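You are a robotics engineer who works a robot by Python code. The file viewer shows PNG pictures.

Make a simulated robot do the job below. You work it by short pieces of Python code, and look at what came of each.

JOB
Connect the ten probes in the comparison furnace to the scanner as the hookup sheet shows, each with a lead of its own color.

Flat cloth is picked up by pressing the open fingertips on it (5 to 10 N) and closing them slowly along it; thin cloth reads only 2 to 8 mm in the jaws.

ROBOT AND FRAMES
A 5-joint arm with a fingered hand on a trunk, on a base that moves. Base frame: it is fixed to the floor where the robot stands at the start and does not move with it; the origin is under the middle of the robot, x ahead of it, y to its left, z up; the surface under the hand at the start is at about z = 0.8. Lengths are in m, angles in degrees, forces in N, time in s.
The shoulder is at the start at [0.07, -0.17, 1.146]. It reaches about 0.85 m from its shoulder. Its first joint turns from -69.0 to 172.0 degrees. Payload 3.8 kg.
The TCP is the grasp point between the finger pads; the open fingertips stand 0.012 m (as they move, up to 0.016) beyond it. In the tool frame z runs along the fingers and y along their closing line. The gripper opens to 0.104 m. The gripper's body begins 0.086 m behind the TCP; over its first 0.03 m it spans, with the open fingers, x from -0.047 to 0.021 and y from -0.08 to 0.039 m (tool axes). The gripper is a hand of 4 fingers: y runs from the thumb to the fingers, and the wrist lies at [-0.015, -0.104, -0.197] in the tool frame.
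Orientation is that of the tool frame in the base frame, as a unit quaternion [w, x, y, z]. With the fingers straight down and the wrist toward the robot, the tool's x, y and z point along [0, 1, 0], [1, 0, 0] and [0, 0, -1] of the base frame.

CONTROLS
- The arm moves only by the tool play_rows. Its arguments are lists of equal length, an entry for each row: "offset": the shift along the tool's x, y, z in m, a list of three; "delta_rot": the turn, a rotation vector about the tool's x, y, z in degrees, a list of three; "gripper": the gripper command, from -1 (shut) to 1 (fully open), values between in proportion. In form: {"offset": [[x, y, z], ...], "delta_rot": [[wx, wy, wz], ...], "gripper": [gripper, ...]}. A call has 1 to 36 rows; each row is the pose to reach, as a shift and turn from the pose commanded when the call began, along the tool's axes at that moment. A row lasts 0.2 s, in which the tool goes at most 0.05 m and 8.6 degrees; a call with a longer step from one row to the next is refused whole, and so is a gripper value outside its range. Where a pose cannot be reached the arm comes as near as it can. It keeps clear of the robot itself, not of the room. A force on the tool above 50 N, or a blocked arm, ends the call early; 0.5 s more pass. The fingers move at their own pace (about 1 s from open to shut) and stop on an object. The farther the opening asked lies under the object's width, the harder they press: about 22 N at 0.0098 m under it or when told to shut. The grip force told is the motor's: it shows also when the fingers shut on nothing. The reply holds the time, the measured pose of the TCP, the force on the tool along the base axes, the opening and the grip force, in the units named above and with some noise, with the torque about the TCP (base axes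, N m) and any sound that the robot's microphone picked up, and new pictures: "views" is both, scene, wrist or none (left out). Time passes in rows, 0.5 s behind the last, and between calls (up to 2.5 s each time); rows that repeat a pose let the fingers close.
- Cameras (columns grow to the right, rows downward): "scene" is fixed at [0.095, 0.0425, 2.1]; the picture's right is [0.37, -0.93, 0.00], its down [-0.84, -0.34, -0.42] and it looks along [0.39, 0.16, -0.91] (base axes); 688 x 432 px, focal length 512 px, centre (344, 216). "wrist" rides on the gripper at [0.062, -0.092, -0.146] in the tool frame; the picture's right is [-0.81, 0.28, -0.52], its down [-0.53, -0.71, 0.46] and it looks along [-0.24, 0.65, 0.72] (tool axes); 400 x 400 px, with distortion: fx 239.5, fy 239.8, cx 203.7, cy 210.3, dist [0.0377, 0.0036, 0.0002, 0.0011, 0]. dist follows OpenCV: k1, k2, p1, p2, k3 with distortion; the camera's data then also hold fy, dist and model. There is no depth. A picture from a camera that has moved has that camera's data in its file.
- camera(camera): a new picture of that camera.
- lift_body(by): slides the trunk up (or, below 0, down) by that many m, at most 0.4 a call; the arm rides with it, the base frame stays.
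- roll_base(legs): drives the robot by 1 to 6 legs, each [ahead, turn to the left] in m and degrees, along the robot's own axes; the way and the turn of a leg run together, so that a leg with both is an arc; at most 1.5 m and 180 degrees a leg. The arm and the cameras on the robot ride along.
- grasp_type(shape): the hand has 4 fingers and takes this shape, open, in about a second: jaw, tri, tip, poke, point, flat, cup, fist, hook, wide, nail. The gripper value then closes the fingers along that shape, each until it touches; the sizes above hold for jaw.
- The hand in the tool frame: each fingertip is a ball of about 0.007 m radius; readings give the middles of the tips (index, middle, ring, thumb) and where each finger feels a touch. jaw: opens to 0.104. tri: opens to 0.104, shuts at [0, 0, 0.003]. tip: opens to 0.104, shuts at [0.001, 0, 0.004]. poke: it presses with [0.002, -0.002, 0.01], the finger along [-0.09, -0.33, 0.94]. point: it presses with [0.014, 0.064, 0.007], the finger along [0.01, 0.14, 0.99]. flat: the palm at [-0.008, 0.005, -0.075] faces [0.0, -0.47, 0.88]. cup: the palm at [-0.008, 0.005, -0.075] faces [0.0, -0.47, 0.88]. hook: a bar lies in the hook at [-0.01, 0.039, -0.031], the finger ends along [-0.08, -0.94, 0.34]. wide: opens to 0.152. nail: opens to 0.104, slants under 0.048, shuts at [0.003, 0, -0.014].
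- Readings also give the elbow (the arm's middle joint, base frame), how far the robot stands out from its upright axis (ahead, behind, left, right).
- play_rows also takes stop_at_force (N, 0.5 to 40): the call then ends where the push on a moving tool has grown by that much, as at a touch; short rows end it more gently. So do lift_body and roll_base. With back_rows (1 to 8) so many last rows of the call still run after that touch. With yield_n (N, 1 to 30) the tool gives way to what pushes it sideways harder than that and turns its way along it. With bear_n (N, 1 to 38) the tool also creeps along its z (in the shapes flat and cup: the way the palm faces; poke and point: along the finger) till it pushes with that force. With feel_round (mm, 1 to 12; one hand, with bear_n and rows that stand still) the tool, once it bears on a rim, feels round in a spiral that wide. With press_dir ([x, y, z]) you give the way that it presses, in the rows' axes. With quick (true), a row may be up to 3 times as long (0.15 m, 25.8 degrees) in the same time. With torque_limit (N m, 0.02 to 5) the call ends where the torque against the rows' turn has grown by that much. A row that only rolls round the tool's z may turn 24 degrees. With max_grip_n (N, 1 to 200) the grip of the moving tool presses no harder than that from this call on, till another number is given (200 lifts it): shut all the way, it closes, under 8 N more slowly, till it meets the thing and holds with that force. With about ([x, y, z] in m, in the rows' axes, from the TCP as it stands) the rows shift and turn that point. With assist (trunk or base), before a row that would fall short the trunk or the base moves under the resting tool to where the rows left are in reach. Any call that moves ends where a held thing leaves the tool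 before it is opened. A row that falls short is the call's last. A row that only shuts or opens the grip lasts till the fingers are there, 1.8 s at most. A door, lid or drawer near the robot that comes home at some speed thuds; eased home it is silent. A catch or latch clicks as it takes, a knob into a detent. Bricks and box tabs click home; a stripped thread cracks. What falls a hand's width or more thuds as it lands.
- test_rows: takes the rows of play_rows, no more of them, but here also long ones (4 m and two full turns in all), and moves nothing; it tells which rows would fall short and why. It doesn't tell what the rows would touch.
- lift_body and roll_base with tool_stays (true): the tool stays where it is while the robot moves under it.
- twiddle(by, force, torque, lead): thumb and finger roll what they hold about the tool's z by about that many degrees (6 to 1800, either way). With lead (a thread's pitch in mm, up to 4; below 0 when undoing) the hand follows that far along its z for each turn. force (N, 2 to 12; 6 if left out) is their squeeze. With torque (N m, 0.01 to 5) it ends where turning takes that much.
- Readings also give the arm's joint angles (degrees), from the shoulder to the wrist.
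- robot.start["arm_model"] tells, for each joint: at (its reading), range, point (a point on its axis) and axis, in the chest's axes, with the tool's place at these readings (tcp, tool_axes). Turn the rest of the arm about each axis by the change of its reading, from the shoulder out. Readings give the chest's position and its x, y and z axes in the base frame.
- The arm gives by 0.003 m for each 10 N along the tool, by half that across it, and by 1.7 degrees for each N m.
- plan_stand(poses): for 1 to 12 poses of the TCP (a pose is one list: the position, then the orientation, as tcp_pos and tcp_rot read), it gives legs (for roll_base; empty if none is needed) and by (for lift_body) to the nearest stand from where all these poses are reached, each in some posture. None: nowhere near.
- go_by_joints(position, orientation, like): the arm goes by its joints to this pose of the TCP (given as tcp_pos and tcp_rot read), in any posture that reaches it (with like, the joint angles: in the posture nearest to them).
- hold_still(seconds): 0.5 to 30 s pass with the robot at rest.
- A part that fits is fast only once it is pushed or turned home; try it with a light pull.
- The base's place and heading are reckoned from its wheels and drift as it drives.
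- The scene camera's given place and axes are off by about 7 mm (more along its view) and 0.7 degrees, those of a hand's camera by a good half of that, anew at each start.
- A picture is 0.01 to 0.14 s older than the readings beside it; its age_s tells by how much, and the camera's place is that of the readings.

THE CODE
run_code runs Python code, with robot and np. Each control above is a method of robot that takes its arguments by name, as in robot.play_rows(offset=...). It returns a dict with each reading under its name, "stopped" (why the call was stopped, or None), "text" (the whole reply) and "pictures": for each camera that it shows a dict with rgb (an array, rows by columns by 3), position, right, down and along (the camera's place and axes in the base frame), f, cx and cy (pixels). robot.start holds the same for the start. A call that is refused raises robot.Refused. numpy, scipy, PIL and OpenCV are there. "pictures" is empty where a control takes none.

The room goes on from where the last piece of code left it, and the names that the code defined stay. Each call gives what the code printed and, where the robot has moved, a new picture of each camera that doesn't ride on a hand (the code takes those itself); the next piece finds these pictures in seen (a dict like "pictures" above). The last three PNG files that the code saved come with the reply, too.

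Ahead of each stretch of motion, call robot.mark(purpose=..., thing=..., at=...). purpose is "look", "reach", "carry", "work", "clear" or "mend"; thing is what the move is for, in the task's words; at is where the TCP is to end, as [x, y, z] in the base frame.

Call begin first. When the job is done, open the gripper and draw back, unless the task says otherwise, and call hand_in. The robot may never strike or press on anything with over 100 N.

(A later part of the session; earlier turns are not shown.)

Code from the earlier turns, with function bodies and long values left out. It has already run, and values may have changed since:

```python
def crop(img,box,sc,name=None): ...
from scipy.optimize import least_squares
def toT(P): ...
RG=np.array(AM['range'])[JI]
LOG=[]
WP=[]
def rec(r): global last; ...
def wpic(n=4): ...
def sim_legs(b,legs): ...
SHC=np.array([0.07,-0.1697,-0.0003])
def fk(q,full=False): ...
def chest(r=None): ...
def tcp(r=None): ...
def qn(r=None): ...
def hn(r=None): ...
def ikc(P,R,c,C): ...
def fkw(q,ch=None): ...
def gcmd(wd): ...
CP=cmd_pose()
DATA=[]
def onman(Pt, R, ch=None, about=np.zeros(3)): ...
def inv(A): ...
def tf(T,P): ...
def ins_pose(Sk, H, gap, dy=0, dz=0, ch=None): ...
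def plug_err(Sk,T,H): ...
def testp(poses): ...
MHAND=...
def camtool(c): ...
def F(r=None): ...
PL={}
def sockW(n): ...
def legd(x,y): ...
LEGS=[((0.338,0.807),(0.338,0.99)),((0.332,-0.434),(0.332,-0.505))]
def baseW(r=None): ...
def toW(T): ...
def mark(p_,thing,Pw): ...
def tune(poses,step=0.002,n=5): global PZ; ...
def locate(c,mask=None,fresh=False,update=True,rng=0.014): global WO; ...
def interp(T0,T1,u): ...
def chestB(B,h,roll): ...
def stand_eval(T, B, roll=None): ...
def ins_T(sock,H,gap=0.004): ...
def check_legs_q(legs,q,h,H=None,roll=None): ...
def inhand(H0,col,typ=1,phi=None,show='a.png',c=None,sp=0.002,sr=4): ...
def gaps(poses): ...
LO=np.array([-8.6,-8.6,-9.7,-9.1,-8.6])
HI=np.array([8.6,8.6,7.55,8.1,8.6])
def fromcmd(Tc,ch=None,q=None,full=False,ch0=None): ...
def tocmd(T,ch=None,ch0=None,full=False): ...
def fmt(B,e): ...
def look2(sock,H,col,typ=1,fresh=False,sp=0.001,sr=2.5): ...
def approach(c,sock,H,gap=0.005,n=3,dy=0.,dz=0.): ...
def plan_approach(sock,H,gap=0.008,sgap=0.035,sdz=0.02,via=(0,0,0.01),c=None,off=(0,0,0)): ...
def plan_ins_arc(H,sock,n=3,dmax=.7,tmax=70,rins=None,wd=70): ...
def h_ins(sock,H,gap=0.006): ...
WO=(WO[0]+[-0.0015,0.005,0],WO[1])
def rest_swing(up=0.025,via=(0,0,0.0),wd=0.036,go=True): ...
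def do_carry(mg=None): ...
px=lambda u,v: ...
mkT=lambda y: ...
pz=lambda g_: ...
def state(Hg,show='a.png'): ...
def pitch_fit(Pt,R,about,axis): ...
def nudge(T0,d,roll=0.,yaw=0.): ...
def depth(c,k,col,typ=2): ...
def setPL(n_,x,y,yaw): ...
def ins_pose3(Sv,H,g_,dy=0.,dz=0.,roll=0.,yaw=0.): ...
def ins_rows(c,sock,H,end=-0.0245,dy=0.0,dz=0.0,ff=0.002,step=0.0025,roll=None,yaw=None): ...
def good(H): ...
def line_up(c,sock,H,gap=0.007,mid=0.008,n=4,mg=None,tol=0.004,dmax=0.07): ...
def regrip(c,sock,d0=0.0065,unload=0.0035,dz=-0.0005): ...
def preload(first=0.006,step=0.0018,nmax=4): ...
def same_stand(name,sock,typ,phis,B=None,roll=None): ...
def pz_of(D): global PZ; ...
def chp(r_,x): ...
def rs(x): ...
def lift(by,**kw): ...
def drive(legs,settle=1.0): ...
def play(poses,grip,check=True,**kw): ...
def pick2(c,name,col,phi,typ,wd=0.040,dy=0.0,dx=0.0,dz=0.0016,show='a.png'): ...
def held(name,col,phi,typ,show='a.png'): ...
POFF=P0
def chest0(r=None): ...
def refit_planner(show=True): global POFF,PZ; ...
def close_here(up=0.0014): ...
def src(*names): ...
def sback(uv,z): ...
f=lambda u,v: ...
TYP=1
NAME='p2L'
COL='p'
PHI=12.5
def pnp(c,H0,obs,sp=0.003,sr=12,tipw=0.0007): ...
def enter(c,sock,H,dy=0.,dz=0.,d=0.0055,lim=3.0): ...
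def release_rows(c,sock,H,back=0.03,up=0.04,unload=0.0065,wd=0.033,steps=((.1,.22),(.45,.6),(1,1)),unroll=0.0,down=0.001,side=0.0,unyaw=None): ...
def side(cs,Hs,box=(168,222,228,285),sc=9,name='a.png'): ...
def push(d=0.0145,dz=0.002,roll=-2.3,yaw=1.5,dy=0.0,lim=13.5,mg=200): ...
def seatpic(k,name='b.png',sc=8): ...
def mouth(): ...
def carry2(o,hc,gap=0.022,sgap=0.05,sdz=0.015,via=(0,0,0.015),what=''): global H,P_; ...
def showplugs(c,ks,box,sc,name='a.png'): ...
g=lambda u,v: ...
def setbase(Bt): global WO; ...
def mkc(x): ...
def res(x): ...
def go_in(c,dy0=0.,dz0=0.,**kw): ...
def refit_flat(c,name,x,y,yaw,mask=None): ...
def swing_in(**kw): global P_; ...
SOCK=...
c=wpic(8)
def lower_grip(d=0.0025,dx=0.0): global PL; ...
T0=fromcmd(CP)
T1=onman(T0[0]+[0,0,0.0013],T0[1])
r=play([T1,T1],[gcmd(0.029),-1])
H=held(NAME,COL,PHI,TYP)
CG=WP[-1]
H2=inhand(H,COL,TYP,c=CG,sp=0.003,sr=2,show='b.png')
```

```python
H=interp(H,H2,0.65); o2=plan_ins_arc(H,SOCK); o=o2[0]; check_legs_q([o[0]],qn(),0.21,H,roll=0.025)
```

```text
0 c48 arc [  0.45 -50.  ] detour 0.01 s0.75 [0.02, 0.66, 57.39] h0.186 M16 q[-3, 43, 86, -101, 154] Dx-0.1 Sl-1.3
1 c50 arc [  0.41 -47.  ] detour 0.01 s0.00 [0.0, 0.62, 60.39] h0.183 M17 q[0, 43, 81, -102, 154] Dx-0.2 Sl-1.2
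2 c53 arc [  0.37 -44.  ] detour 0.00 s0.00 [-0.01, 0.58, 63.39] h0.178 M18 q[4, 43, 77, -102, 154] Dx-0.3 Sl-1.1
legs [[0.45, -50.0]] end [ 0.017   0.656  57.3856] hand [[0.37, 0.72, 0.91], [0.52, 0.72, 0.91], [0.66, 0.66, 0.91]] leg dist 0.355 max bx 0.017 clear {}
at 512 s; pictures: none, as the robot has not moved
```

```python
o=o2[1]; check_legs_q([o[0]],qn(),0.195,H,roll=0.025); mark('carry','orange lead\'s plug to probe F',ins_T(SOCK,H,0.007)[0])
r=lift(0.192-hn()); print('grip',r['finger_force'])
c=wpic(4); H2=inhand(H,COL,TYP,c=c,sp=0.001,sr=2.5,show=None); side([CG,c],[H,H],box=(140,215,230,290),sc=7)
if not r['stopped'] and 0.018<r['grip_width']<0.029:
    r=drive([o[0]]); print('grip',r['finger_force'])
    c,H2=look2(SOCK,H,COL,TYP,fresh=True); side([CG,c],[H,H],box=(140,215,230,290),sc=7); crop(c['rgb'],(0,0,400,400),2,'b.png'); hi=h_ins(SOCK,H)
```

```text
legs [[0.41, -47.0]] end [ 0.0017  0.6203 60.3856] hand [[0.37, 0.72, 0.89], [0.51, 0.71, 0.89], [0.64, 0.66, 0.89]] leg dist 0.385 max bx 0.002 clear {}
t513.3 w0.0239 F [ 0.5 -0.5 -0.2] q [-27.  54. 112. -82. 141.] h0.192
   at [0.3792 0.7174 0.885 ] gap15 err [ 0.5 -0.3  0.5]
grip 8.0
in-hand offset [-1.2  0.2  2. ] rot [-1.23  0.06  2.51] {'n': 29, 'ns': 2, 'rms': 0.19} tips in plug frame [[-21.6, -19.2, 2.8], [-21.9, 16.8, 4.1]]
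t516.3 w0.0239 F [-0.1 -0.8  0.5] q [-27.  54. 112. -82. 141.] h0.193
   at [0.6411 0.6564 0.8861] gap16
  base [-0.0011  0.6233 61.3856] roll 0.0391 pitch 0.0002 poff [ 3. -5.  1.]
grip 7.3
coarse [2. 4. 0.] 15.2
{'ne': 207, 'holes': ['A+', 'A-', 'D+', 'D-'], 'mad': 0.21, 'shift': array([ 1.4, -0.6,  0.5]), 'rot': array([ 0.02,  0.47, -0.16]), 'sd': array([0.3 , 0.11, 0.43])}
  WO change at hand [3.4 3.4 0.5] yaw -0.16
in-hand offset [-0.9  0.4  3.3] rot [-0.67 -0.04  1.75] {'n': 30, 'ns': 2, 'rms': 0.3} tips in plug frame [[-21.6, -19.5, 1.7], [-22.4, 16.6, 2.6]]
old H pins [-55.2  86.3  34.8] rot [-0.27  1.22 47.92]
new H pins [-55.7  86.6  36.9] rot [-0.06  0.45 48.15]
square at end [-0.01 -0.   -0.  ] h [np.float64(0.191)] now 0.193
ins [0.0, 0.63, 61.23] h0.205 M36 q[-4, 42, 84, -101, 158] Dx0.0 Sl-1.3
at 518 s; pictures: scene, a.png, b.png
```

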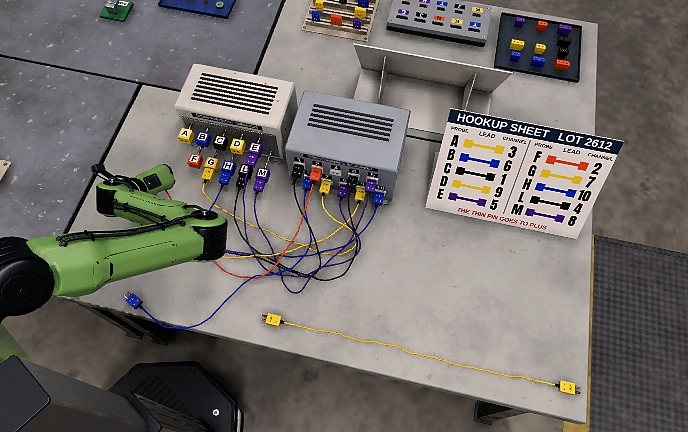

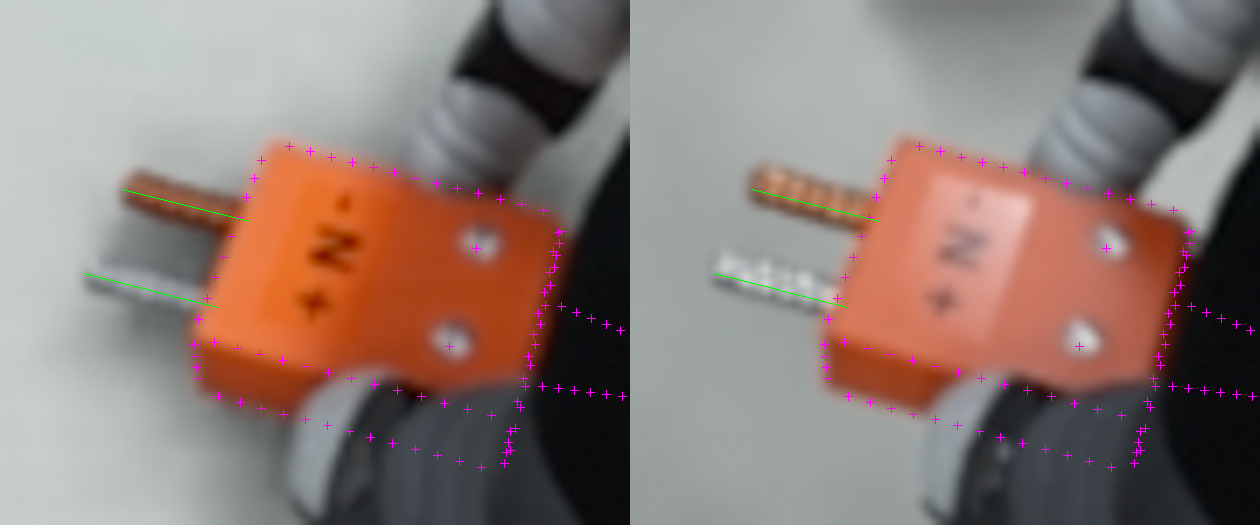

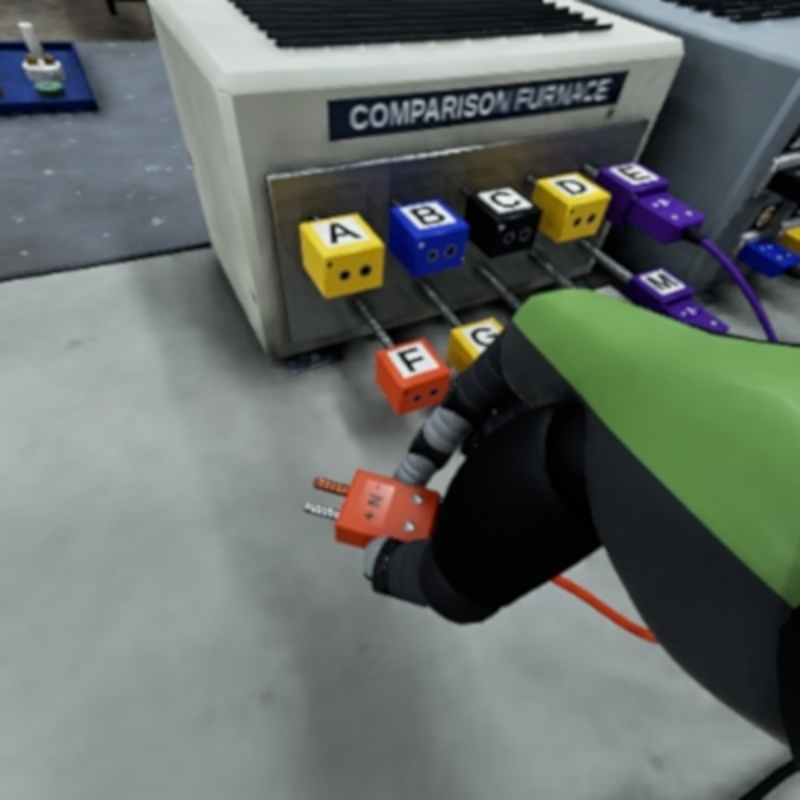

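```python
H=interp(H,H2,0.4); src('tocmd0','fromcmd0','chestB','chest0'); print(LO,HI)
B=baseW()
for rl in(0.039,0.03,0.02):
    for gp in(0.006,-0.02):
        e=stand_eval(ins_T(SOCK,H,gp),B,rl); print(rl,gp,fmt(B,e))
P_=plan_approach(SOCK,H,gap=0.008,sgap=0.03,sdz=0.012,c=c)
```

```text
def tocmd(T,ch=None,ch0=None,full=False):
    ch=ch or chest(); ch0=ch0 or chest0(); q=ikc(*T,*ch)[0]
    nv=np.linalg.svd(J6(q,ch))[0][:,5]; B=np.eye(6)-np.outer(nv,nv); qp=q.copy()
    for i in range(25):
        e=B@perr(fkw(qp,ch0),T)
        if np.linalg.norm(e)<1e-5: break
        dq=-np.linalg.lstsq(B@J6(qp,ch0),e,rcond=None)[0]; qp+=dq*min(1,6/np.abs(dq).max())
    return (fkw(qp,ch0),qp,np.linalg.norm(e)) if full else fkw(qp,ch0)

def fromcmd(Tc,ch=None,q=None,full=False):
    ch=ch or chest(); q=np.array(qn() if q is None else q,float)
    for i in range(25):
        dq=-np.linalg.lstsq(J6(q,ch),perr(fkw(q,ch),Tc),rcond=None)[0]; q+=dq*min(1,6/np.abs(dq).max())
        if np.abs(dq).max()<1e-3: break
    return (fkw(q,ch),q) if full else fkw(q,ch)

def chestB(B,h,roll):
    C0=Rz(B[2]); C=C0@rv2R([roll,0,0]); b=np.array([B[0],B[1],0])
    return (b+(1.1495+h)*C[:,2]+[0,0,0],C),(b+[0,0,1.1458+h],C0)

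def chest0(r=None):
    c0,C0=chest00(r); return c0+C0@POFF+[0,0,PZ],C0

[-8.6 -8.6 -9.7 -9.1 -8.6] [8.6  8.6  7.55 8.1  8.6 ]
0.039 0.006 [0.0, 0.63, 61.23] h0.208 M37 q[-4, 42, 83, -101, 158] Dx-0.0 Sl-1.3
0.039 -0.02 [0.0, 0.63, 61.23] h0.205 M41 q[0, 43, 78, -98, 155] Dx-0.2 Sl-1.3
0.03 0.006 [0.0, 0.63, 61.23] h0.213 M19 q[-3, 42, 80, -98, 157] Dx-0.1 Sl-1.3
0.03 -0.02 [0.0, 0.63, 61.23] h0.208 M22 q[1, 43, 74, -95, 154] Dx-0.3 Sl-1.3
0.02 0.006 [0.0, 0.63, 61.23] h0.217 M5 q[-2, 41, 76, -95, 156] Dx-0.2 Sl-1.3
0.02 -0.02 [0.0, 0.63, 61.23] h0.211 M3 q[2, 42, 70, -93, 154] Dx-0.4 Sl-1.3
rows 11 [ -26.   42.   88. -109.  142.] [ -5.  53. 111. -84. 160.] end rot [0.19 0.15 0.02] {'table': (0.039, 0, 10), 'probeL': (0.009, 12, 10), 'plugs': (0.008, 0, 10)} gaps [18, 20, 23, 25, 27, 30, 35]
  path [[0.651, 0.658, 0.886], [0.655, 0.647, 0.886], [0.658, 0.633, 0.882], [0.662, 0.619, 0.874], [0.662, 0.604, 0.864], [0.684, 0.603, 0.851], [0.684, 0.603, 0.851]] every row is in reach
at 518 s; pictures: scene
```

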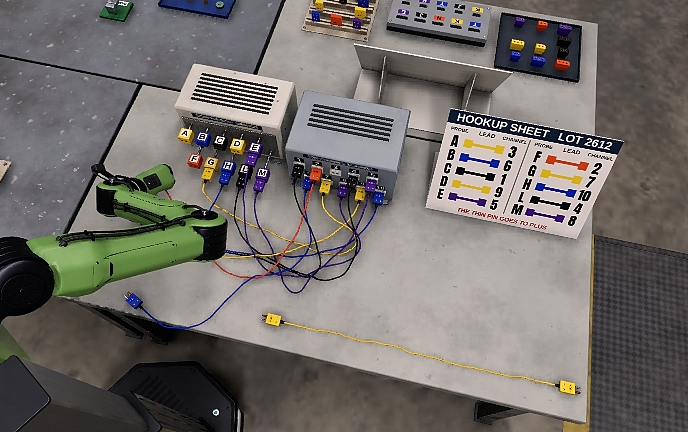

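```python
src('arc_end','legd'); B=baseW(); res_=[]
for d in np.arange(-0.04,0.101,0.01):
    for t in np.arange(-25,16,2.5):
        B2=sim_legs(B,[[d,t]])[-1]
        ld=float(legd(np.array([B2[0]]),np.array([B2[1]]))[0])
        if ld<0.345: continue
        e=stand_eval(ins_T(SOCK,H,-0.015),B2,0.039)
        if e: res_.append((round(e['M']*1e3),round(d,2),t,round(ld,3),round(e['h'],3),e['q'].round(0).tolist()))
res_.sort(); 
for r_ in res_[:25]: print(r_)
```

```text
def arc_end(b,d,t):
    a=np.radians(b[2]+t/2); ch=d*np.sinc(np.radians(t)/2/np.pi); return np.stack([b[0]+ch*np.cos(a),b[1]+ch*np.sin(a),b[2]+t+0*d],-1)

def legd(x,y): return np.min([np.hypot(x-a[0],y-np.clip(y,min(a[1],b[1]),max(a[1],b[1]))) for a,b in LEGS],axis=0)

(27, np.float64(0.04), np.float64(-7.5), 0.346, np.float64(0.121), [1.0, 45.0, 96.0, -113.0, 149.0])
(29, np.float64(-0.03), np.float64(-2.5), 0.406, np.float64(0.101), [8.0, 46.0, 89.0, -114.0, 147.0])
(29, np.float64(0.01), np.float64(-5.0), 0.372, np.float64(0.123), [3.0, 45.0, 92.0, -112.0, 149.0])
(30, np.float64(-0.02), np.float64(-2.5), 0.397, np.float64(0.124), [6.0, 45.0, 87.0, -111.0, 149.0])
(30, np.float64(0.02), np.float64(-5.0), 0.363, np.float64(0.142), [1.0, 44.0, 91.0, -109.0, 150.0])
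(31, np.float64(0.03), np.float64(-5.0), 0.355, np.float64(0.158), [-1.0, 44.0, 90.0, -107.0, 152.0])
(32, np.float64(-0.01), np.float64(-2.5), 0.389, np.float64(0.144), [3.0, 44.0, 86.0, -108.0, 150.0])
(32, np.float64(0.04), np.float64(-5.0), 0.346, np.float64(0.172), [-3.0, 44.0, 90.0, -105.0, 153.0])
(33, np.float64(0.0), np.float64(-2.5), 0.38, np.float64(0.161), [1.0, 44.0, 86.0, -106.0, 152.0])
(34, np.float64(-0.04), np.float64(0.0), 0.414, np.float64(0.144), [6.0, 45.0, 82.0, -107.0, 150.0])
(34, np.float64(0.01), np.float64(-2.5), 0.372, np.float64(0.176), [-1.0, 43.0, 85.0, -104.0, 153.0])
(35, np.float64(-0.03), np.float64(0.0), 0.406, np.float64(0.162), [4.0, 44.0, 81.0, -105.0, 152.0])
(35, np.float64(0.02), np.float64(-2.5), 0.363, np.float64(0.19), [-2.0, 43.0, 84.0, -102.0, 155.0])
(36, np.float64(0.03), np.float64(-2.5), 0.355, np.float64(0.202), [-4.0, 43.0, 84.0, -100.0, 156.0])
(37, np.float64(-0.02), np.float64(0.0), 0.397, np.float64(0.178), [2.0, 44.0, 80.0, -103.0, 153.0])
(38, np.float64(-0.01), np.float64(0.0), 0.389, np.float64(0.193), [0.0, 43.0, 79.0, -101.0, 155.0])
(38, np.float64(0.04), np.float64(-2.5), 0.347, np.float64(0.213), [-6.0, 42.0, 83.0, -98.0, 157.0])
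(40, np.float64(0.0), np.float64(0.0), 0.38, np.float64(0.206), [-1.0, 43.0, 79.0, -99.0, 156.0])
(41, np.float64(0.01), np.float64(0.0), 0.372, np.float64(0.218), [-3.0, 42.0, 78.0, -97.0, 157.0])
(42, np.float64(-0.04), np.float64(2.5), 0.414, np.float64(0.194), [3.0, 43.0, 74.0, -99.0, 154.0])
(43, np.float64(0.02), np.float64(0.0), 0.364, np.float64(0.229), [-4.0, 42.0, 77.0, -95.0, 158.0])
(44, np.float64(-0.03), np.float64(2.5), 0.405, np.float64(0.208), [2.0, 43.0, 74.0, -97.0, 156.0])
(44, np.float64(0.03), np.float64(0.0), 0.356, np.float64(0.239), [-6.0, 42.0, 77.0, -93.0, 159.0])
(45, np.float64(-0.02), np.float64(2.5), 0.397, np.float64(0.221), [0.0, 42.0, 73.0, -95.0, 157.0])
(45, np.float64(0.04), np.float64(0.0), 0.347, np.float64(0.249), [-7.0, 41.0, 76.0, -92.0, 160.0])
at 518 s; pictures: none, as the robot has not moved
```

```python
prev=None
for r_ in LOG:
    if 'robot x, y, heading' not in r_: continue
    b=np.array(r_['robot x, y, heading']); C=chest(r_)[1]
    if prev is not None:
        db=b-prev[0]; rl=C[2,1]
        if np.hypot(*db[:2])>0.008 or abs(db[2])>1 or abs(rl-prev[1])>0.003:
            a=np.radians(prev[0][2]+db[2]/2); print('t%.0f'%r_['clock'],'fwd %.2f side %.2f turn %.0f'%(db[:2]@[np.cos(a),np.sin(a)],db[:2]@[-np.sin(a),np.cos(a)],db[2]),'roll %.4f->%.4f'%(prev[1],rl),'pitch %.4f'%-C[2,0],'h %.2f'%hn(r_),qn(r_).round(0))
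    prev=(b,C[2,1])
```

```text
t12 fwd 0.08 side 0.01 turn 74 roll -0.0001->0.0227 pitch -0.0002 h 0.22 [  30.   -1.  123. -115.   -1.]
t62 fwd 0.39 side 0.29 turn -12 roll 0.0221->0.0385 pitch 0.0002 h 0.27 [-48.  68.  97. -17.  25.]
t65 fwd 0.05 side 0.00 turn -7 roll 0.0392->0.0368 pitch -0.0004 h 0.27 [-48.  69.  97. -17.  25.]
t78 fwd -0.09 side -0.11 turn 2 roll 0.0371->0.0301 pitch 0.0002 h 0.27 [-42.  63.  98. -23. 116.]
t98 fwd -0.00 side 0.00 turn 27 roll 0.0304->0.0143 pitch 0.0001 h 0.28 [  -3.   32.   75. -105.  168.]
t112 fwd -0.28 side 0.00 turn -2 roll 0.0141->0.0391 pitch 0.0009 h 0.28 [-20.  46. 104. -59. 104.]
t127 fwd 0.17 side -0.00 turn -2 roll 0.0391->0.0254 pitch -0.0008 h 0.29 [  -3.   34.   73. -100.  162.]
t140 fwd 0.11 side 0.00 turn -5 roll 0.0255->0.0160 pitch -0.0008 h 0.29 [-30.  57. 122. -63. 119.]
t186 fwd -0.43 side 0.00 turn 19 roll 0.0156->0.0354 pitch -0.0001 h 0.23 [ -46.   45.  119. -111.   96.]
t195 fwd 0.29 side 0.00 turn -36 roll 0.0358->0.0243 pitch -0.0004 h 0.24 [ -43.   41.  108. -100.   92.]
t213 fwd 0.00 side 0.00 turn -23 roll 0.0239->0.0264 pitch 0.0008 h 0.23 [-26.  58. 120. -70.  37.]
t227 fwd -0.00 side -0.00 turn 24 roll 0.0268->0.0242 pitch -0.0003 h 0.25 [-41.  61.  97. -10.   8.]
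t253 fwd -0.09 side -0.03 turn -31 roll 0.0237->0.0208 pitch 0.0117 h 0.19 [-30.  59. 120. -71.  40.]
t267 fwd 0.08 side -0.00 turn 32 roll 0.0197->0.0222 pitch -0.0003 h 0.25 [-47.  70.  98. -10.  20.]
t287 fwd -0.07 side 0.00 turn -7 roll 0.0219->0.0424 pitch 0.0001 h 0.21 [-43.  64. 115. -90.  67.]
t302 fwd 0.07 side -0.00 turn 6 roll 0.0391->0.0338 pitch 0.0007 h 0.31 [-45.  64.  89.   2.  12.]
t304 fwd 0.00 side 0.00 turn 0 roll 0.0338->0.0228 pitch -0.0001 h 0.31 [-45.  64.  88.   3.  13.]
t321 fwd -0.25 side 0.10 turn 39 roll 0.0221->0.0399 pitch -0.0007 h 0.29 [-43.  69. 124. -77. 149.]
t334 fwd 0.50 side -0.00 turn -39 roll 0.0397->0.0222 pitch -0.0001 h 0.26 [-38.  60. 114. -70. 139.]
t371 fwd -0.49 side -0.16 turn 22 roll 0.0222->0.0394 pitch -0.0008 h 0.30 [ -56.   43.  117. -102.  106.]
t380 fwd 0.15 side 0.00 turn -17 roll 0.0388->0.0289 pitch -0.0019 h 0.29 [-55.  41. 109. -94. 104.]
t404 fwd -0.29 side 0.10 turn 20 roll 0.0284->0.0389 pitch 0.0059 h 0.28 [ -53.   51.  126. -106.   99.]
t415 fwd 0.53 side -0.00 turn -25 roll 0.0392->0.0224 pitch -0.0002 h 0.24 [-52.  49. 120. -98.  96.]
t434 fwd -0.10 side -0.00 turn -26 roll 0.0218->0.0224 pitch 0.0115 h 0.22 [-35.  66. 120. -64.  55.]
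t449 fwd 0.09 side 0.00 turn 27 roll 0.0210->0.0232 pitch -0.0005 h 0.30 [-52.  74.  90.   7.  20.]
t465 fwd -0.31 side -0.00 turn 11 roll 0.0232->0.0390 pitch -0.0010 h 0.27 [ -58.   64.  139. -112.   95.]
t476 fwd 0.29 side 0.00 turn -14 roll 0.0393->0.0248 pitch -0.0005 h 0.20 [ -57.   60.  132. -104.   94.]
t503 fwd -0.17 side 0.09 turn 58 roll 0.0247->0.0394 pitch 0.0000 h 0.28 [-29.  57. 116. -89. 148.]
t516 fwd 0.40 side -0.00 turn -46 roll 0.0392->0.0393 pitch 0.0006 h 0.19 [-27.  54. 112. -82. 141.]
at 518 s; pictures: none, as the robot has not moved
```

```python
legs=[[-0.12,0.0],[0.145,-4.0]]; check_legs_q(legs,qn(),hn(),H,roll=0.03); B2=sim_legs(baseW(),legs)[-1]
for rl in(0.039,0.025): print(fmt(B2,stand_eval(ins_T(SOCK,H,-0.01),B2,rl)))
mark('mend','orange lead\'s plug to probe F: a less leaning stand',ins_T(SOCK,H,0.007)[0])
r=drive(legs); print('grip',r['finger_force'])
c,H2=look2(SOCK,H,COL,TYP,fresh=True); side([CG,c],[H,H],box=(140,215,230,290),sc=7); hi=h_ins(SOCK,H)
```

```text
legs [[-0.12, 0.0], [0.145, -4.0]] end [ 0.0186  0.6479 57.2296] hand [[0.64, 0.67, 0.89], [0.61, 0.62, 0.89], [0.58, 0.57, 0.89], [0.62, 0.61, 0.89], [0.66, 0.65, 0.89]] leg dist 0.357 max bx 0.019 clear {'plugs': (0.054, 0)}
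[0.02, 0.65, 57.23] h0.167 M31 q[-3, 43, 90, -107, 153] Dx-0.1 Sl-1.2
[0.02, 0.65, 57.23] h0.178 M8 q[-2, 43, 85, -102, 153] Dx-0.2 Sl-1.2
t520.4 w0.0239 F [ 0.3 -0.5  0.7] q [-28.  54. 112. -82. 142.] h0.193
   at [0.6598 0.6344 0.8861] gap16
  base [ 0.0148  0.6428 57.5296] roll 0.0391 pitch -0.0000 poff [ 4. -5.  1.]
grip 8.1
coarse [-1. -1.  0.] 15.3
{'ne': 226, 'holes': ['A+', 'A-', 'D+', 'D-'], 'mad': 0.17, 'shift': array([ 1.5,  0. , -0. ]), 'rot': array([-0.02,  0.21, -0.19]), 'sd': array([0.22, 0.08, 0.31])}
  WO change at hand [ 0.5 -1.  -0. ] yaw -0.19
in-hand offset [-0.8  0.3  3.2] rot [-0.47  0.53  1.84] {'n': 30, 'ns': 2, 'rms': 0.27} tips in plug frame [[-21.8, -19.4, 1.8], [-21.1, 16.8, 2.9]]
old H pins [-39.   57.6  34. ] rot [-0.29  0.79 44.28]
new H pins [-39.2  57.9  34.8] rot [-0.2   0.95 44.51]
square at end [2.52 1.79 0.29] h [np.float64(0.146)] now 0.193
ins [0.02, 0.64, 57.34] h0.163 M29 q[-4, 43, 93, -109, 154] Dx0.0 Sl-1.2
at 521 s; pictures: scene, a.png
```

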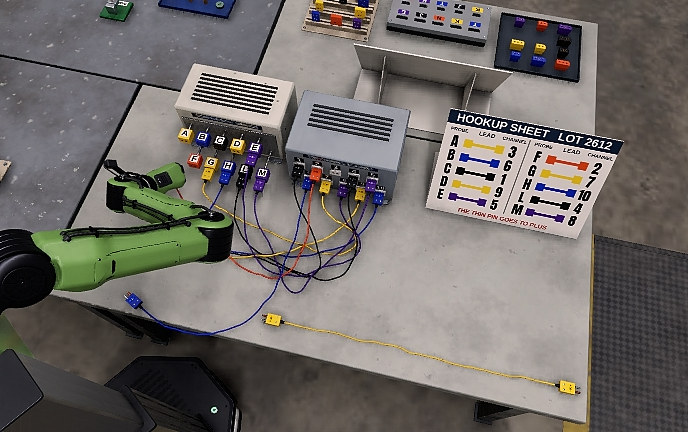

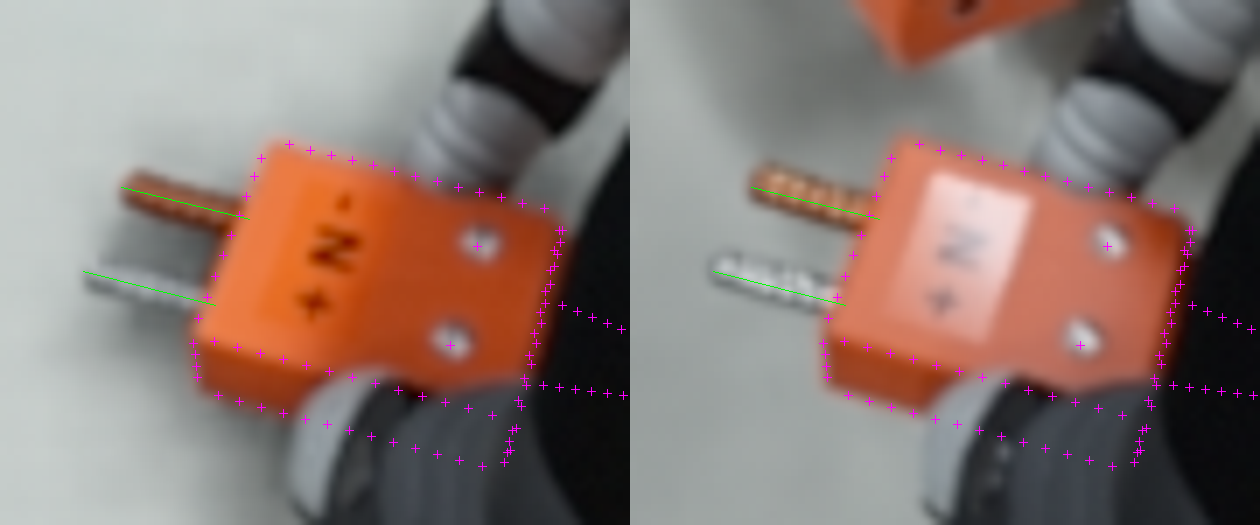

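```python
G=[]
for D in DATA:
    T=camtool(D['cam']); G.append((round(np.linalg.norm(D['cmd'][0]-T[0])*1e3),D['read']['clock'],qn(D['read']).round(0).tolist(),round(chest(D['read'])[1][2,1],3),(D['read']['stopped'] or '')[:30]))
for g_ in sorted(G,key=lambda x:-x[0])[:14]: print(g_)
for i,r_ in enumerate(LOG):
    if r_.get('stopped') and 'force on the tool changed' not in r_['stopped']: print(r_['clock'],r_['stopped'],qn(r_).round(0),F(r_),chest(r_)[1][2,1])
prev=None
for r_ in LOG:
    if 'robot x, y, heading' not in r_: continue
    b=np.array(r_['robot x, y, heading'])
    if prev is not None and np.hypot(*(b-prev)[:2])>0.03:
        q=qn(r_); P,R,el,W,_=fk(q,True); com=(2.5*(SHC+el)/2+1.5*(el+W)/2+1.5*(W+P)/2)/5.5; a=np.radians(prev[2]+(b-prev)[2]/2)
        print('t%.0f'%r_['clock'],'fwd %.2f'%((b-prev)[:2]@[np.cos(a),np.sin(a)]),'roll %.3f'%chest(r_)[1][2,1],'com',com[:2].round(3),'at',tf(WO,np.r_[toT(np.r_[b[:2],0])[:2],0])[:2].round(2))
    prev=b
```

```text
(40, 70.0, [-48.0, 69.0, 60.0, 24.0, 119.0], np.float64(0.037), 'stopped in row 17: the arm was')
(36, 124.8, [-5.0, 34.0, 73.0, -103.0, 163.0], np.float64(0.039), 'stopped in row 16: the arm was')
(25, 120.7, [-20.0, 44.0, 102.0, -59.0, 104.0], np.float64(0.039), '')
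(22, 112.7, [-21.0, 46.0, 104.0, -59.0, 104.0], np.float64(0.039), '')
(22, 114.4, [-21.0, 46.0, 103.0, -58.0, 104.0], np.float64(0.039), '')
(22, 372.2, [-57.0, 43.0, 117.0, -102.0, 106.0], np.float64(0.039), '')
(22, 393.3, [-37.0, 61.0, 85.0, -2.0, 7.0], np.float64(0.026), 'stopped in row 2: the force on')
(22, 466.1, [-58.0, 64.0, 139.0, -112.0, 96.0], np.float64(0.039), '')
(21, 300.7, [-45.0, 63.0, 91.0, -0.0, 12.0], np.float64(0.039), '')
(21, 378.5, [-55.0, 41.0, 111.0, -96.0, 104.0], np.float64(0.039), '')
(21, 389.9, [-40.0, 64.0, 86.0, 1.0, 16.0], np.float64(0.028), '')
(21, 405.5, [-53.0, 52.0, 126.0, -106.0, 100.0], np.float64(0.039), '')
(21, 446.5, [-51.0, 73.0, 89.0, 8.0, 19.0], np.float64(0.021), '')
(20, 80.4, [-40.0, 62.0, 81.0, -7.0, 112.0], np.float64(0.031), '')
70.0 stopped in row 17: the arm was blocked; the commanded pose is now the measured one [-48.  69.  60.  24. 119.] [ 0.1 -0.2 -0.1] 0.037307630387349223
124.8 stopped in row 16: the arm was blocked; the commanded pose is now the measured one [  -5.   34.   73. -103.  163.] [0.4 0.8 0.7] 0.0390949027680987
343.3 stopped in row 13: the held thing left the tool; the commanded pose is now the measured one [  -3.   42.   90. -104.  146.] [ 0.1 -0.  -0.5] 0.022230845560159525
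t12 fwd 0.08 roll 0.023 com [ 0.298 -0.165] at [0.07 0.06]
t62 fwd 0.39 roll 0.039 com [ 0.106 -0.418] at [0.02 0.55]
t65 fwd 0.05 roll 0.037 com [ 0.106 -0.42 ] at [0.04 0.59]
t78 fwd -0.09 roll 0.030 com [ 0.113 -0.401] at [0.07 0.44]
t112 fwd -0.28 roll 0.039 com [ 0.156 -0.359] at [-0.01  0.17]
t127 fwd 0.17 roll 0.025 com [ 0.174 -0.357] at [0.04 0.34]
t140 fwd 0.11 roll 0.016 com [ 0.142 -0.355] at [0.08 0.44]
t186 fwd -0.43 roll 0.035 com [ 0.037 -0.341] at [-0.02  0.02]
t195 fwd 0.29 roll 0.024 com [ 0.037 -0.343] at [0.08 0.28]
t253 fwd -0.09 roll 0.021 com [ 0.138 -0.371] at [0.02 0.21]
t267 fwd 0.08 roll 0.022 com [ 0.118 -0.415] at [0.09 0.25]
t287 fwd -0.07 roll 0.042 com [ 0.1   -0.394] at [0.04 0.2 ]
t302 fwd 0.07 roll 0.034 com [ 0.1   -0.419] at [0.09 0.26]
t321 fwd -0.25 roll 0.040 com [ 0.124 -0.379] at [-0.08  0.06]
t334 fwd 0.50 roll 0.022 com [ 0.12 -0.38] at [0.09 0.52]
t371 fwd -0.49 roll 0.039 com [-0.004 -0.337] at [0.   0.02]
t380 fwd 0.15 roll 0.029 com [-0.011 -0.338] at [0.06 0.15]
t404 fwd -0.29 roll 0.039 com [ 0.034 -0.348] at [-0.15 -0.07]
t415 fwd 0.53 roll 0.022 com [ 0.028 -0.348] at [0.09 0.41]
t434 fwd -0.10 roll 0.022 com [ 0.138 -0.38 ] at [0.02 0.35]
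t449 fwd 0.09 roll 0.023 com [ 0.114 -0.433] at [0.08 0.4 ]
t465 fwd -0.31 roll 0.039 com [ 0.056 -0.356] at [-0.08  0.14]
t476 fwd 0.29 roll 0.025 com [ 0.049 -0.358] at [0.08 0.38]
t503 fwd -0.17 roll 0.039 com [ 0.135 -0.377] at [-0.04  0.23]
t516 fwd 0.40 roll 0.039 com [ 0.138 -0.374] at [0.   0.63]
at 521 s; pictures: none, as the robot has not moved
```

```python
print(LEGS)
rows=[]; prev=None
for r_ in LOG:
    if 'robot x, y, heading' not in r_: continue
    b=np.array(r_['robot x, y, heading'])
    if prev is not None and (np.hypot(*(b-prev)[:2])>0.01 or abs(b[2]-prev[2])>1): pend=True
    if prev is not None and 'pend' in globals() and pend and np.abs(b-prev).max()<1e-3:
        Bw=baseW(r_); rows.append((r_['clock'],*Bw,chest(r_)[1][2,1],-chest(r_)[1][2,0])); pend=False
    prev=b
rows=np.array(rows)
for x in rows[np.argsort(rows[:,1]-0.2*np.sin(np.radians(rows[:,3])))]: print('t%.0f'%x[0],x[1:4].round(3),'XL %.3f'%(x[1]-0.2*np.sin(np.radians(x[3]))),'roll %.4f pitch %.4f'%(x[4],x[5]))
```

```text
[((0.338, 0.807), (0.338, 0.99)), ((0.332, -0.434), (0.332, -0.505))]
t406 [-0.155 -0.066 74.943] XL -0.348 roll 0.0389 pitch 0.0057
t327 [-0.083  0.056 90.243] XL -0.283 roll 0.0390 pitch -0.0003
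t466 [-0.081  0.138 62.943] XL -0.259 roll 0.0390 pitch 0.0000
t504 [ -0.039   0.231 107.043] XL -0.231 roll 0.0390 pitch -0.0002
t187 [-0.025  0.02  85.443] XL -0.224 roll 0.0355 pitch 0.0000
t113 [-0.008  0.173 73.743] XL -0.200 roll 0.0391 pitch 0.0001
t372 [ 0.     0.019 72.343] XL -0.190 roll 0.0392 pitch -0.0001
t517 [ 0.003  0.63  61.043] XL -0.172 roll 0.0391 pitch 0.0002
t521 [ 0.015  0.644 57.343] XL -0.153 roll 0.0391 pitch -0.0000
t128 [ 0.043  0.338 71.943] XL -0.147 roll 0.0253 pitch 0.0000
t100 [ 0.066  0.442 75.743] XL -0.128 roll 0.0142 pitch -0.0001
t16 [ 0.066  0.062 66.043] XL -0.117 roll 0.0218 pitch 0.0003
t141 [ 0.08   0.44  66.543] XL -0.103 roll 0.0155 pitch 0.0001
t381 [ 0.062  0.154 55.243] XL -0.102 roll 0.0285 pitch 0.0002
t288 [ 0.04   0.202 44.643] XL -0.101 roll 0.0399 pitch 0.0000
t66 [ 0.045  0.587 46.543] XL -0.100 roll 0.0371 pitch 0.0002
t79 [ 0.068  0.445 48.443] XL -0.082 roll 0.0304 pitch 0.0002
t450 [ 0.084  0.4   51.843] XL -0.073 roll 0.0234 pitch 0.0001
t478 [ 0.08   0.384 49.443] XL -0.072 roll 0.0247 pitch 0.0000
t228 [ 0.082  0.282 50.443] XL -0.072 roll 0.0239 pitch 0.0001
t268 [ 0.088  0.252 51.843] XL -0.070 roll 0.0219 pitch 0.0002
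t196 [ 0.084  0.284 49.643] XL -0.068 roll 0.0239 pitch 0.0001
t336 [ 0.087  0.525 50.743] XL -0.068 roll 0.0223 pitch 0.0002
t305 [ 0.089  0.256 51.143] XL -0.066 roll 0.0221 pitch 0.0001
t437 [ 0.017  0.347 24.443] XL -0.066 roll 0.0210 pitch 0.0118
t416 [ 0.092  0.407 50.043] XL -0.061 roll 0.0218 pitch 0.0001
t254 [ 0.024  0.206 19.543] XL -0.043 roll 0.0197 pitch 0.0125
t214 [ 0.085  0.285 26.243] XL -0.004 roll 0.0266 pitch 0.0003
at 521 s; pictures: none, as the robot has not moved
```

```python
m=(np.abs(rows[:,5])<0.003)
def rmodel(p_,B): 
    th=np.radians(B[...,2]); X=B[...,0]-p_[0]*np.cos(th)-p_[1]*np.sin(th); return np.clip(0.025+p_[3]*(p_[2]-X),0.012,0.0391)
S=least_squares(lambda p_:np.r_[(rmodel(p_,rows[m,1:4])-rows[m,4])/0.002,(p_[1]-0.2)/0.1],[.2,.2,-.2,.4],loss='soft_l1'); RP=S.x; print(RP,(S.fun*2).round(0))
rollat=lambda B:float(rmodel(RP,np.asarray(B,float)))
B=baseW(); res_=[]
for x in np.arange(0.02,0.0901,0.01):
  for y in np.arange(0.50,0.661,0.02):
    ld=float(legd(np.array([x]),np.array([y]))[0])
    if ld<0.35: continue
    for th in np.arange(52,75,1.5):
        B2=np.array([x,y,th]); rl=rollat(B2); e=stand_eval(ins_T(SOCK,H,-0.01),B2,min(0.0391,rl+0.003))
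        if e and e['M']<0.025 and e['q'][4]<165 and e['q'][3]>-114: res_.append((round(np.hypot(x-B[0],y-B[1]),3),B2.round(3).tolist(),round(rl,3),round(e['M']*1e3),round(ld,3),round(float(e['h']),3),e['q'].round(0).tolist()))
res_.sort()
for r_ in res_[:30]: print(r_)
```

```text
[0.0913 0.014  0.0091 0.3537] [ 1.  1. -1.  3.  0.  2.  2.  4. -1.  3. -0. -1. -1. -1.  0. -1. -0.  0. -2. -1.  0.  0. -2.  0.  0. -4.]
(np.float64(0.056), [0.05, 0.6, 61.0], 0.031, 19, 0.355, 0.163, [-4.0, 42.0, 94.0, -112.0, 157.0])
(np.float64(0.056), [0.05, 0.6, 62.5], 0.03, 20, 0.355, 0.191, [-5.0, 41.0, 90.0, -108.0, 160.0])
(np.float64(0.056), [0.05, 0.6, 64.0], 0.029, 21, 0.355, 0.216, [-7.0, 40.0, 86.0, -103.0, 162.0])
(np.float64(0.056), [0.05, 0.6, 65.5], 0.028, 22, 0.355, 0.239, [-7.0, 39.0, 81.0, -99.0, 164.0])
(np.float64(0.069), [0.04, 0.58, 62.5], 0.033, 24, 0.375, 0.156, [-1.0, 42.0, 93.0, -113.0, 157.0])
(np.float64(0.073), [0.05, 0.58, 62.5], 0.03, 18, 0.367, 0.158, [-2.0, 42.0, 94.0, -114.0, 158.0])
(np.float64(0.073), [0.05, 0.58, 64.0], 0.029, 19, 0.367, 0.188, [-4.0, 41.0, 89.0, -109.0, 160.0])
(np.float64(0.073), [0.05, 0.58, 65.5], 0.028, 19, 0.367, 0.214, [-5.0, 40.0, 85.0, -104.0, 162.0])
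(np.float64(0.073), [0.05, 0.58, 67.0], 0.028, 21, 0.367, 0.238, [-6.0, 39.0, 80.0, -100.0, 164.0])
(np.float64(0.078), [0.06, 0.58, 64.0], 0.026, 13, 0.359, 0.189, [-5.0, 40.0, 90.0, -109.0, 161.0])
(np.float64(0.078), [0.06, 0.58, 65.5], 0.025, 13, 0.359, 0.215, [-6.0, 39.0, 86.0, -105.0, 163.0])
(np.float64(0.078), [0.06, 0.58, 67.0], 0.024, 13, 0.359, 0.238, [-7.0, 39.0, 81.0, -100.0, 164.0])
(np.float64(0.084), [0.07, 0.58, 64.0], 0.022, 11, 0.351, 0.189, [-6.0, 40.0, 91.0, -109.0, 161.0])
(np.float64(0.084), [0.07, 0.58, 65.5], 0.021, 10, 0.351, 0.215, [-7.0, 39.0, 87.0, -105.0, 163.0])
(np.float64(0.087), [0.04, 0.56, 65.5], 0.032, 24, 0.387, 0.184, [-2.0, 41.0, 87.0, -109.0, 160.0])
(np.float64(0.091), [0.05, 0.56, 65.5], 0.028, 17, 0.379, 0.185, [-3.0, 40.0, 88.0, -110.0, 160.0])
(np.float64(0.091), [0.05, 0.56, 67.0], 0.028, 18, 0.379, 0.212, [-4.0, 40.0, 84.0, -105.0, 162.0])
(np.float64(0.091), [0.05, 0.56, 68.5], 0.027, 20, 0.379, 0.237, [-5.0, 39.0, 79.0, -101.0, 164.0])
(np.float64(0.095), [0.06, 0.56, 65.5], 0.025, 12, 0.372, 0.186, [-4.0, 40.0, 89.0, -110.0, 161.0])
(np.float64(0.095), [0.06, 0.56, 67.0], 0.024, 12, 0.372, 0.213, [-5.0, 39.0, 85.0, -105.0, 163.0])
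(np.float64(0.095), [0.06, 0.56, 68.5], 0.023, 12, 0.372, 0.237, [-6.0, 38.0, 80.0, -101.0, 165.0])
(np.float64(0.1), [0.07, 0.56, 65.5], 0.021, 10, 0.364, 0.187, [-5.0, 40.0, 90.0, -110.0, 162.0])
(np.float64(0.1), [0.07, 0.56, 67.0], 0.021, 9, 0.364, 0.213, [-6.0, 39.0, 86.0, -106.0, 164.0])
(np.float64(0.106), [0.08, 0.56, 65.5], 0.018, 9, 0.357, 0.187, [-6.0, 39.0, 92.0, -111.0, 162.0])
(np.float64(0.106), [0.08, 0.56, 67.0], 0.017, 8, 0.357, 0.213, [-7.0, 38.0, 87.0, -106.0, 164.0])
(np.float64(0.107), [0.04, 0.54, 67.0], 0.031, 23, 0.4, 0.181, [-0.0, 41.0, 86.0, -110.0, 160.0])
(np.float64(0.107), [0.04, 0.54, 68.5], 0.03, 25, 0.4, 0.209, [-2.0, 40.0, 81.0, -105.0, 162.0])
(np.float64(0.11), [0.05, 0.54, 67.0], 0.028, 16, 0.393, 0.182, [-1.0, 40.0, 87.0, -111.0, 161.0])
(np.float64(0.11), [0.05, 0.54, 68.5], 0.027, 17, 0.393, 0.21, [-3.0, 39.0, 82.0, -106.0, 163.0])
(np.float64(0.11), [0.05, 0.54, 70.0], 0.026, 18, 0.393, 0.236, [-3.0, 38.0, 77.0, -101.0, 165.0])
at 521 s; pictures: none, as the robot has not moved
```

```python
H=interp(H,H2,0.3); B=baseW(); S=sockW(SOCK)
for dB in((0,0),(0,-2),(0.01,-3),(0.0,-3.5)):
  B2=sim_legs(B,[list(dB)])[-1] if any(dB) else B
  for h in(0.11,0.125,0.14,0.155):
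    ch,ch0=chestB(B2,h,0.039); ch0=(ch0[0]+ch0[1]@POFF,ch0[1]); o_=[]
    for gp in(0.008,-0.005,-0.024):
        T=ins_pose(S,H,gp,ch=ch); Tc_=tocmd(T,ch,ch0); o_.append((round(np.linalg.norm(Tc_[0]-T[0])*1e3),plug_err(S,T,H)[1].round(1).tolist()))
    print(dB,h,o_,ikc(*T,*ch)[0].round(0),((Tc_[0]-T[0])*1e3).round(0))
print(RG)
```

```text
(0, 0) 0.11 [(19, [-2.8, -1.7, -0.7]), (19, [-2.9, -1.7, -0.7]), (19, [-2.9, -1.5, -0.8])] [  -1.   47.   96. -116.  152.] [ 0. 19. -2.]
(0, 0) 0.125 [(19, [-2.0, -1.3, -0.4]), (20, [-2.1, -1.3, -0.5]), (20, [-2.0, -1.2, -0.5])] [  -1.   46.   95. -114.  152.] [-0. 20. -2.]
(0, 0) 0.14 [(20, [-1.2, -0.8, -0.2]), (21, [-1.2, -0.8, -0.2]), (22, [-1.2, -0.7, -0.3])] [  -1.   45.   93. -111.  153.] [-0. 22. -1.]
(0, 0) 0.155 [(21, [-0.3, -0.2, -0.0]), (22, [-0.4, -0.3, -0.1]), (23, [-0.4, -0.2, -0.1])] [  -2.   44.   91. -108.  153.] [-0. 23. -1.]
(0, -2) 0.11 [(20, [-0.5, -0.3, -0.1]), (20, [-0.5, -0.3, -0.1]), (21, [-0.4, -0.2, -0.1])] [   2.   45.   97. -115.  149.] [ 0. 21. -2.]
(0, -2) 0.125 [(20, [0.3, 0.2, 0.0]), (21, [0.2, 0.1, 0.0]), (22, [0.3, 0.2, 0.1])] [   1.   44.   95. -113.  149.] [ 0. 21. -2.]
(0, -2) 0.14 [(21, [1.0, 0.7, 0.2]), (22, [1.0, 0.6, 0.2]), (23, [1.1, 0.6, 0.2])] [   1.   44.   93. -110.  150.] [ 0. 23. -1.]
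(0, -2) 0.155 [(22, [1.8, 1.2, 0.3]), (22, [1.8, 1.1, 0.3]), (24, [1.8, 1.1, 0.4])] [   1.   43.   91. -108.  150.] [ 0. 24. -0.]
(0.01, -3) 0.11 [(20, [-0.2, -0.1, -0.0]), (20, [-0.2, -0.1, -0.1]), (21, [-0.2, -0.1, -0.0])] [   1.   45.   98. -115.  149.] [ 0. 20. -3.]
(0.01, -3) 0.125 [(20, [0.6, 0.4, 0.1]), (21, [0.5, 0.3, 0.1]), (21, [0.6, 0.3, 0.1])] [   1.   44.   96. -113.  149.] [ 0. 21. -3.]
(0.01, -3) 0.14 [(21, [1.3, 0.9, 0.2]), (21, [1.3, 0.8, 0.2]), (22, [1.3, 0.8, 0.3])] [   0.   43.   95. -110.  149.] [ 0. 22. -2.]
(0.01, -3) 0.155 [(22, [2.1, 1.4, 0.3]), (22, [2.0, 1.3, 0.4]), (23, [2.1, 1.3, 0.4])] [   0.   42.   93. -108.  150.] [ 0. 23. -1.]
(0.0, -3.5) 0.11 [(21, [1.2, 0.7, 0.3]), (21, [1.2, 0.7, 0.3]), (22, [1.4, 0.7, 0.4])] [   4.   44.   97. -115.  147.] [ 1. 21. -2.]
(0.0, -3.5) 0.125 [(21, [1.9, 1.2, 0.4]), (21, [1.9, 1.1, 0.4]), (22, [2.0, 1.1, 0.5])] [   3.   43.   95. -112.  147.] [ 1. 22. -2.]
(0.0, -3.5) 0.14 [(22, [2.6, 1.7, 0.5]), (22, [2.6, 1.6, 0.5]), (23, [2.8, 1.6, 0.6])] [   3.   42.   93. -110.  148.] [ 1. 23. -1.]
(0.0, -3.5) 0.155 [(22, [3.4, 2.2, 0.5]), (23, [3.4, 2.1, 0.6]), (25, [3.5, 2.0, 0.7])] [   3.   41.   91. -107.  148.] [ 1. 25. -0.]
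[[ -66.  170.]
 [ -23.  147.]
 [   2.  144.]
 [-115.  115.]
 [-172.  172.]]
at 521 s; pictures: none, as the robot has not moved
```

```python
mark('carry','orange lead\'s plug to probe F',ins_T(SOCK,H,0.007)[0])
r=lift(0.156-hn()); c=wpic(4); locate(c,MHAND); print('roll',chest()[1][2,1])
P_=plan_approach(SOCK,H,gap=0.010,sgap=0.03,sdz=0.008,via=(0,0,0.008),c=c)
if not testp(P_).startswith('every'): tune(P_)
print(gaps(P_))
if testp(P_).startswith('every') and max(gaps(P_))<27:
    r=play(P_,-1); print('grip',r['finger_force']); c,H2=look2(SOCK,H,COL,TYP); side([CG,c],[H,H],box=(140,215,230,290),sc=7,name='b.png')
```

```text
t522.4 w0.0239 F [-0.4  0.3 -0.4] q [-28.  54. 112. -82. 142.] h0.156
   at [0.6603 0.6326 0.8478] gap16 err [ 0.1 -0.7 -1.4]
{'ne': 259, 'holes': ['A+', 'A-', 'D+', 'D-'], 'mad': 0.21, 'shift': array([-0.3,  0.2,  0.5]), 'rot': array([0.04, 0.2 , 0.13]), 'sd': array([0.21, 0.1 , 0.26])}
  WO change at hand [-0.3  0.2  0.5] yaw 0.13
roll 0.038875433311168495
rows 10 [ -27.   43.   97. -114.  142.] [ -6.  54. 114. -84. 157.] end rot [0.43 0.31 0.06] {'table': (0.039, 0, 9), 'probeL': (0.012, 12, 9), 'plugs': (0.009, 0, 9)} gaps [16, 17, 17, 18, 19, 20, 21, 22, 22, 23, 26, 26]
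  path [[0.665, 0.634, 0.854], [0.668, 0.629, 0.875], [0.663, 0.621, 0.875], [0.661, 0.613, 0.863], [0.671, 0.603, 0.854], [0.681, 0.603, 0.851]] every row is in reach
[16, 17, 17, 18, 19, 20, 21, 22, 22, 23, 23]
t524.9 w0.0228 F [-0.7 -0.4  0.1] q [  -6.   42.   98. -112.  157.] h0.156
   at [0.6752 0.6014 0.8481] gap26 err [-6.2 -1.9 -2.7]
grip 7.7
{'ne': 253, 'holes': ['A+', 'A-', 'D+', 'D-'], 'mad': 0.22, 'shift': array([-0.4,  0.5, -0.8]), 'rot': array([ 0.03,  0.02, -0.01]), 'sd': array([0.12, 0.1 , 0.17])}
  WO change at hand [-0.4  0.5 -0.8] yaw -0.01
in-hand offset [-0.6 -0.   2.5] rot [ 0.78 -0.03  1.86] {'n': 30, 'ns': 2, 'rms': 0.21} tips in plug frame [[-22.0, -19.0, 3.0], [-22.0, 16.4, 3.8]]
old H pins [-12.6   0.2  -2.2] rot [ 0.45  0.06 -0.12]
new H pins [-12.4   0.1  -2.1] rot [ 1.78 -0.45  0.07]
square at end [0.87 0.53 0.15] h [np.float64(0.138)] now 0.156
at 525 s; pictures: scene, a.png, b.png
```

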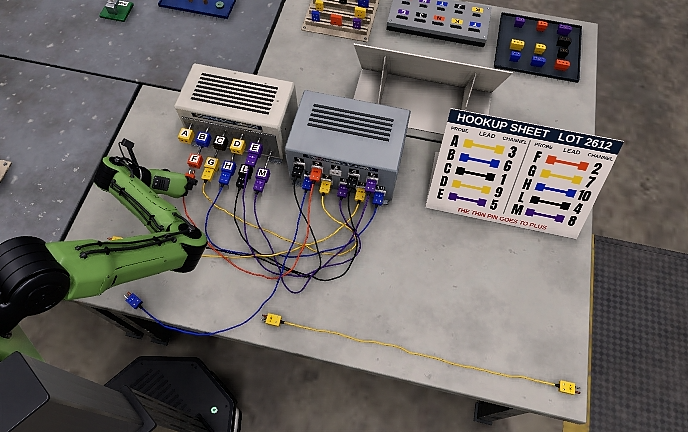

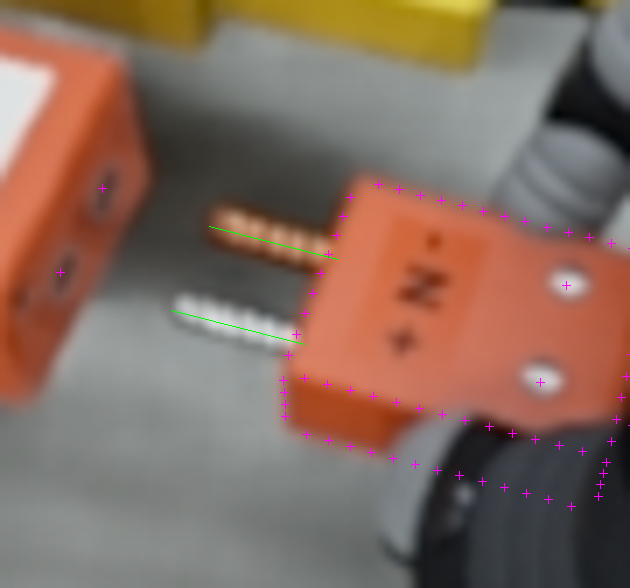

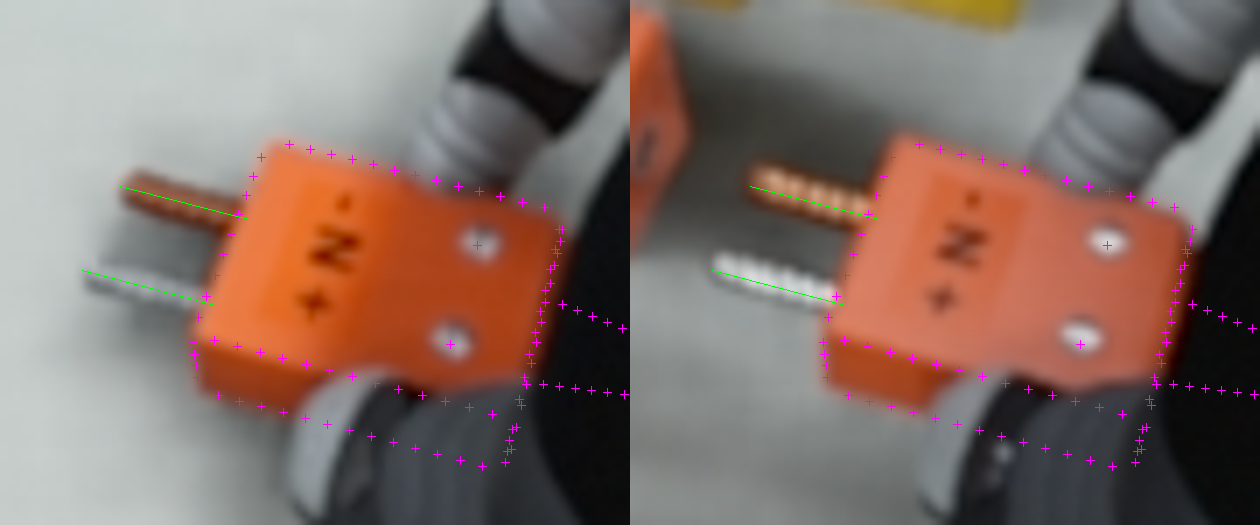

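```python
H=interp(H,H2,0.5); r=approach(c,SOCK,H,gap=0.0035,n=3,dy=0.0002,dz=-0.0002)
c,H2=look2(SOCK,H,COL,TYP)
```

```text
{'table': (0.04, 0, 0), 'probeL': (0.004, 12, 2), 'plugs': (0.009, 0, 0)}
t525.9 w0.0223 F [-0.2  0.3 -0.3] q [  -5.   43.   96. -111.  155.] h0.156
   at [0.6839 0.6033 0.8513] gap25 err [-6.3 -0.4 -1.8]
{'ne': 265, 'holes': ['A-', 'D+', 'D-'], 'mad': 0.23, 'shift': array([-0. , -0.9, -0.5]), 'rot': array([-0.01, -0.11,  0.04]), 'sd': array([0.11, 0.11, 0.15])}
  WO change at hand [-0.  -0.9 -0.5] yaw 0.04
in-hand offset [-0.4  0.   2.7] rot [1.5  0.46 1.14] {'n': 32, 'ns': 2, 'rms': 0.19} tips in plug frame [[-21.9, -19.0, 2.9], [-22.7, 15.9, 4.1]]
old H pins [-3.7  0.3 -0.1] rot [0.46 0.21 0.17]
new H pins [-3.4 -0.2 -0. ] rot [ 1.85  0.44 -0.46]
square at end [1.45 0.92 0.25] h [np.float64(0.128)] now 0.156
at 526 s; pictures: scene, a.png
```

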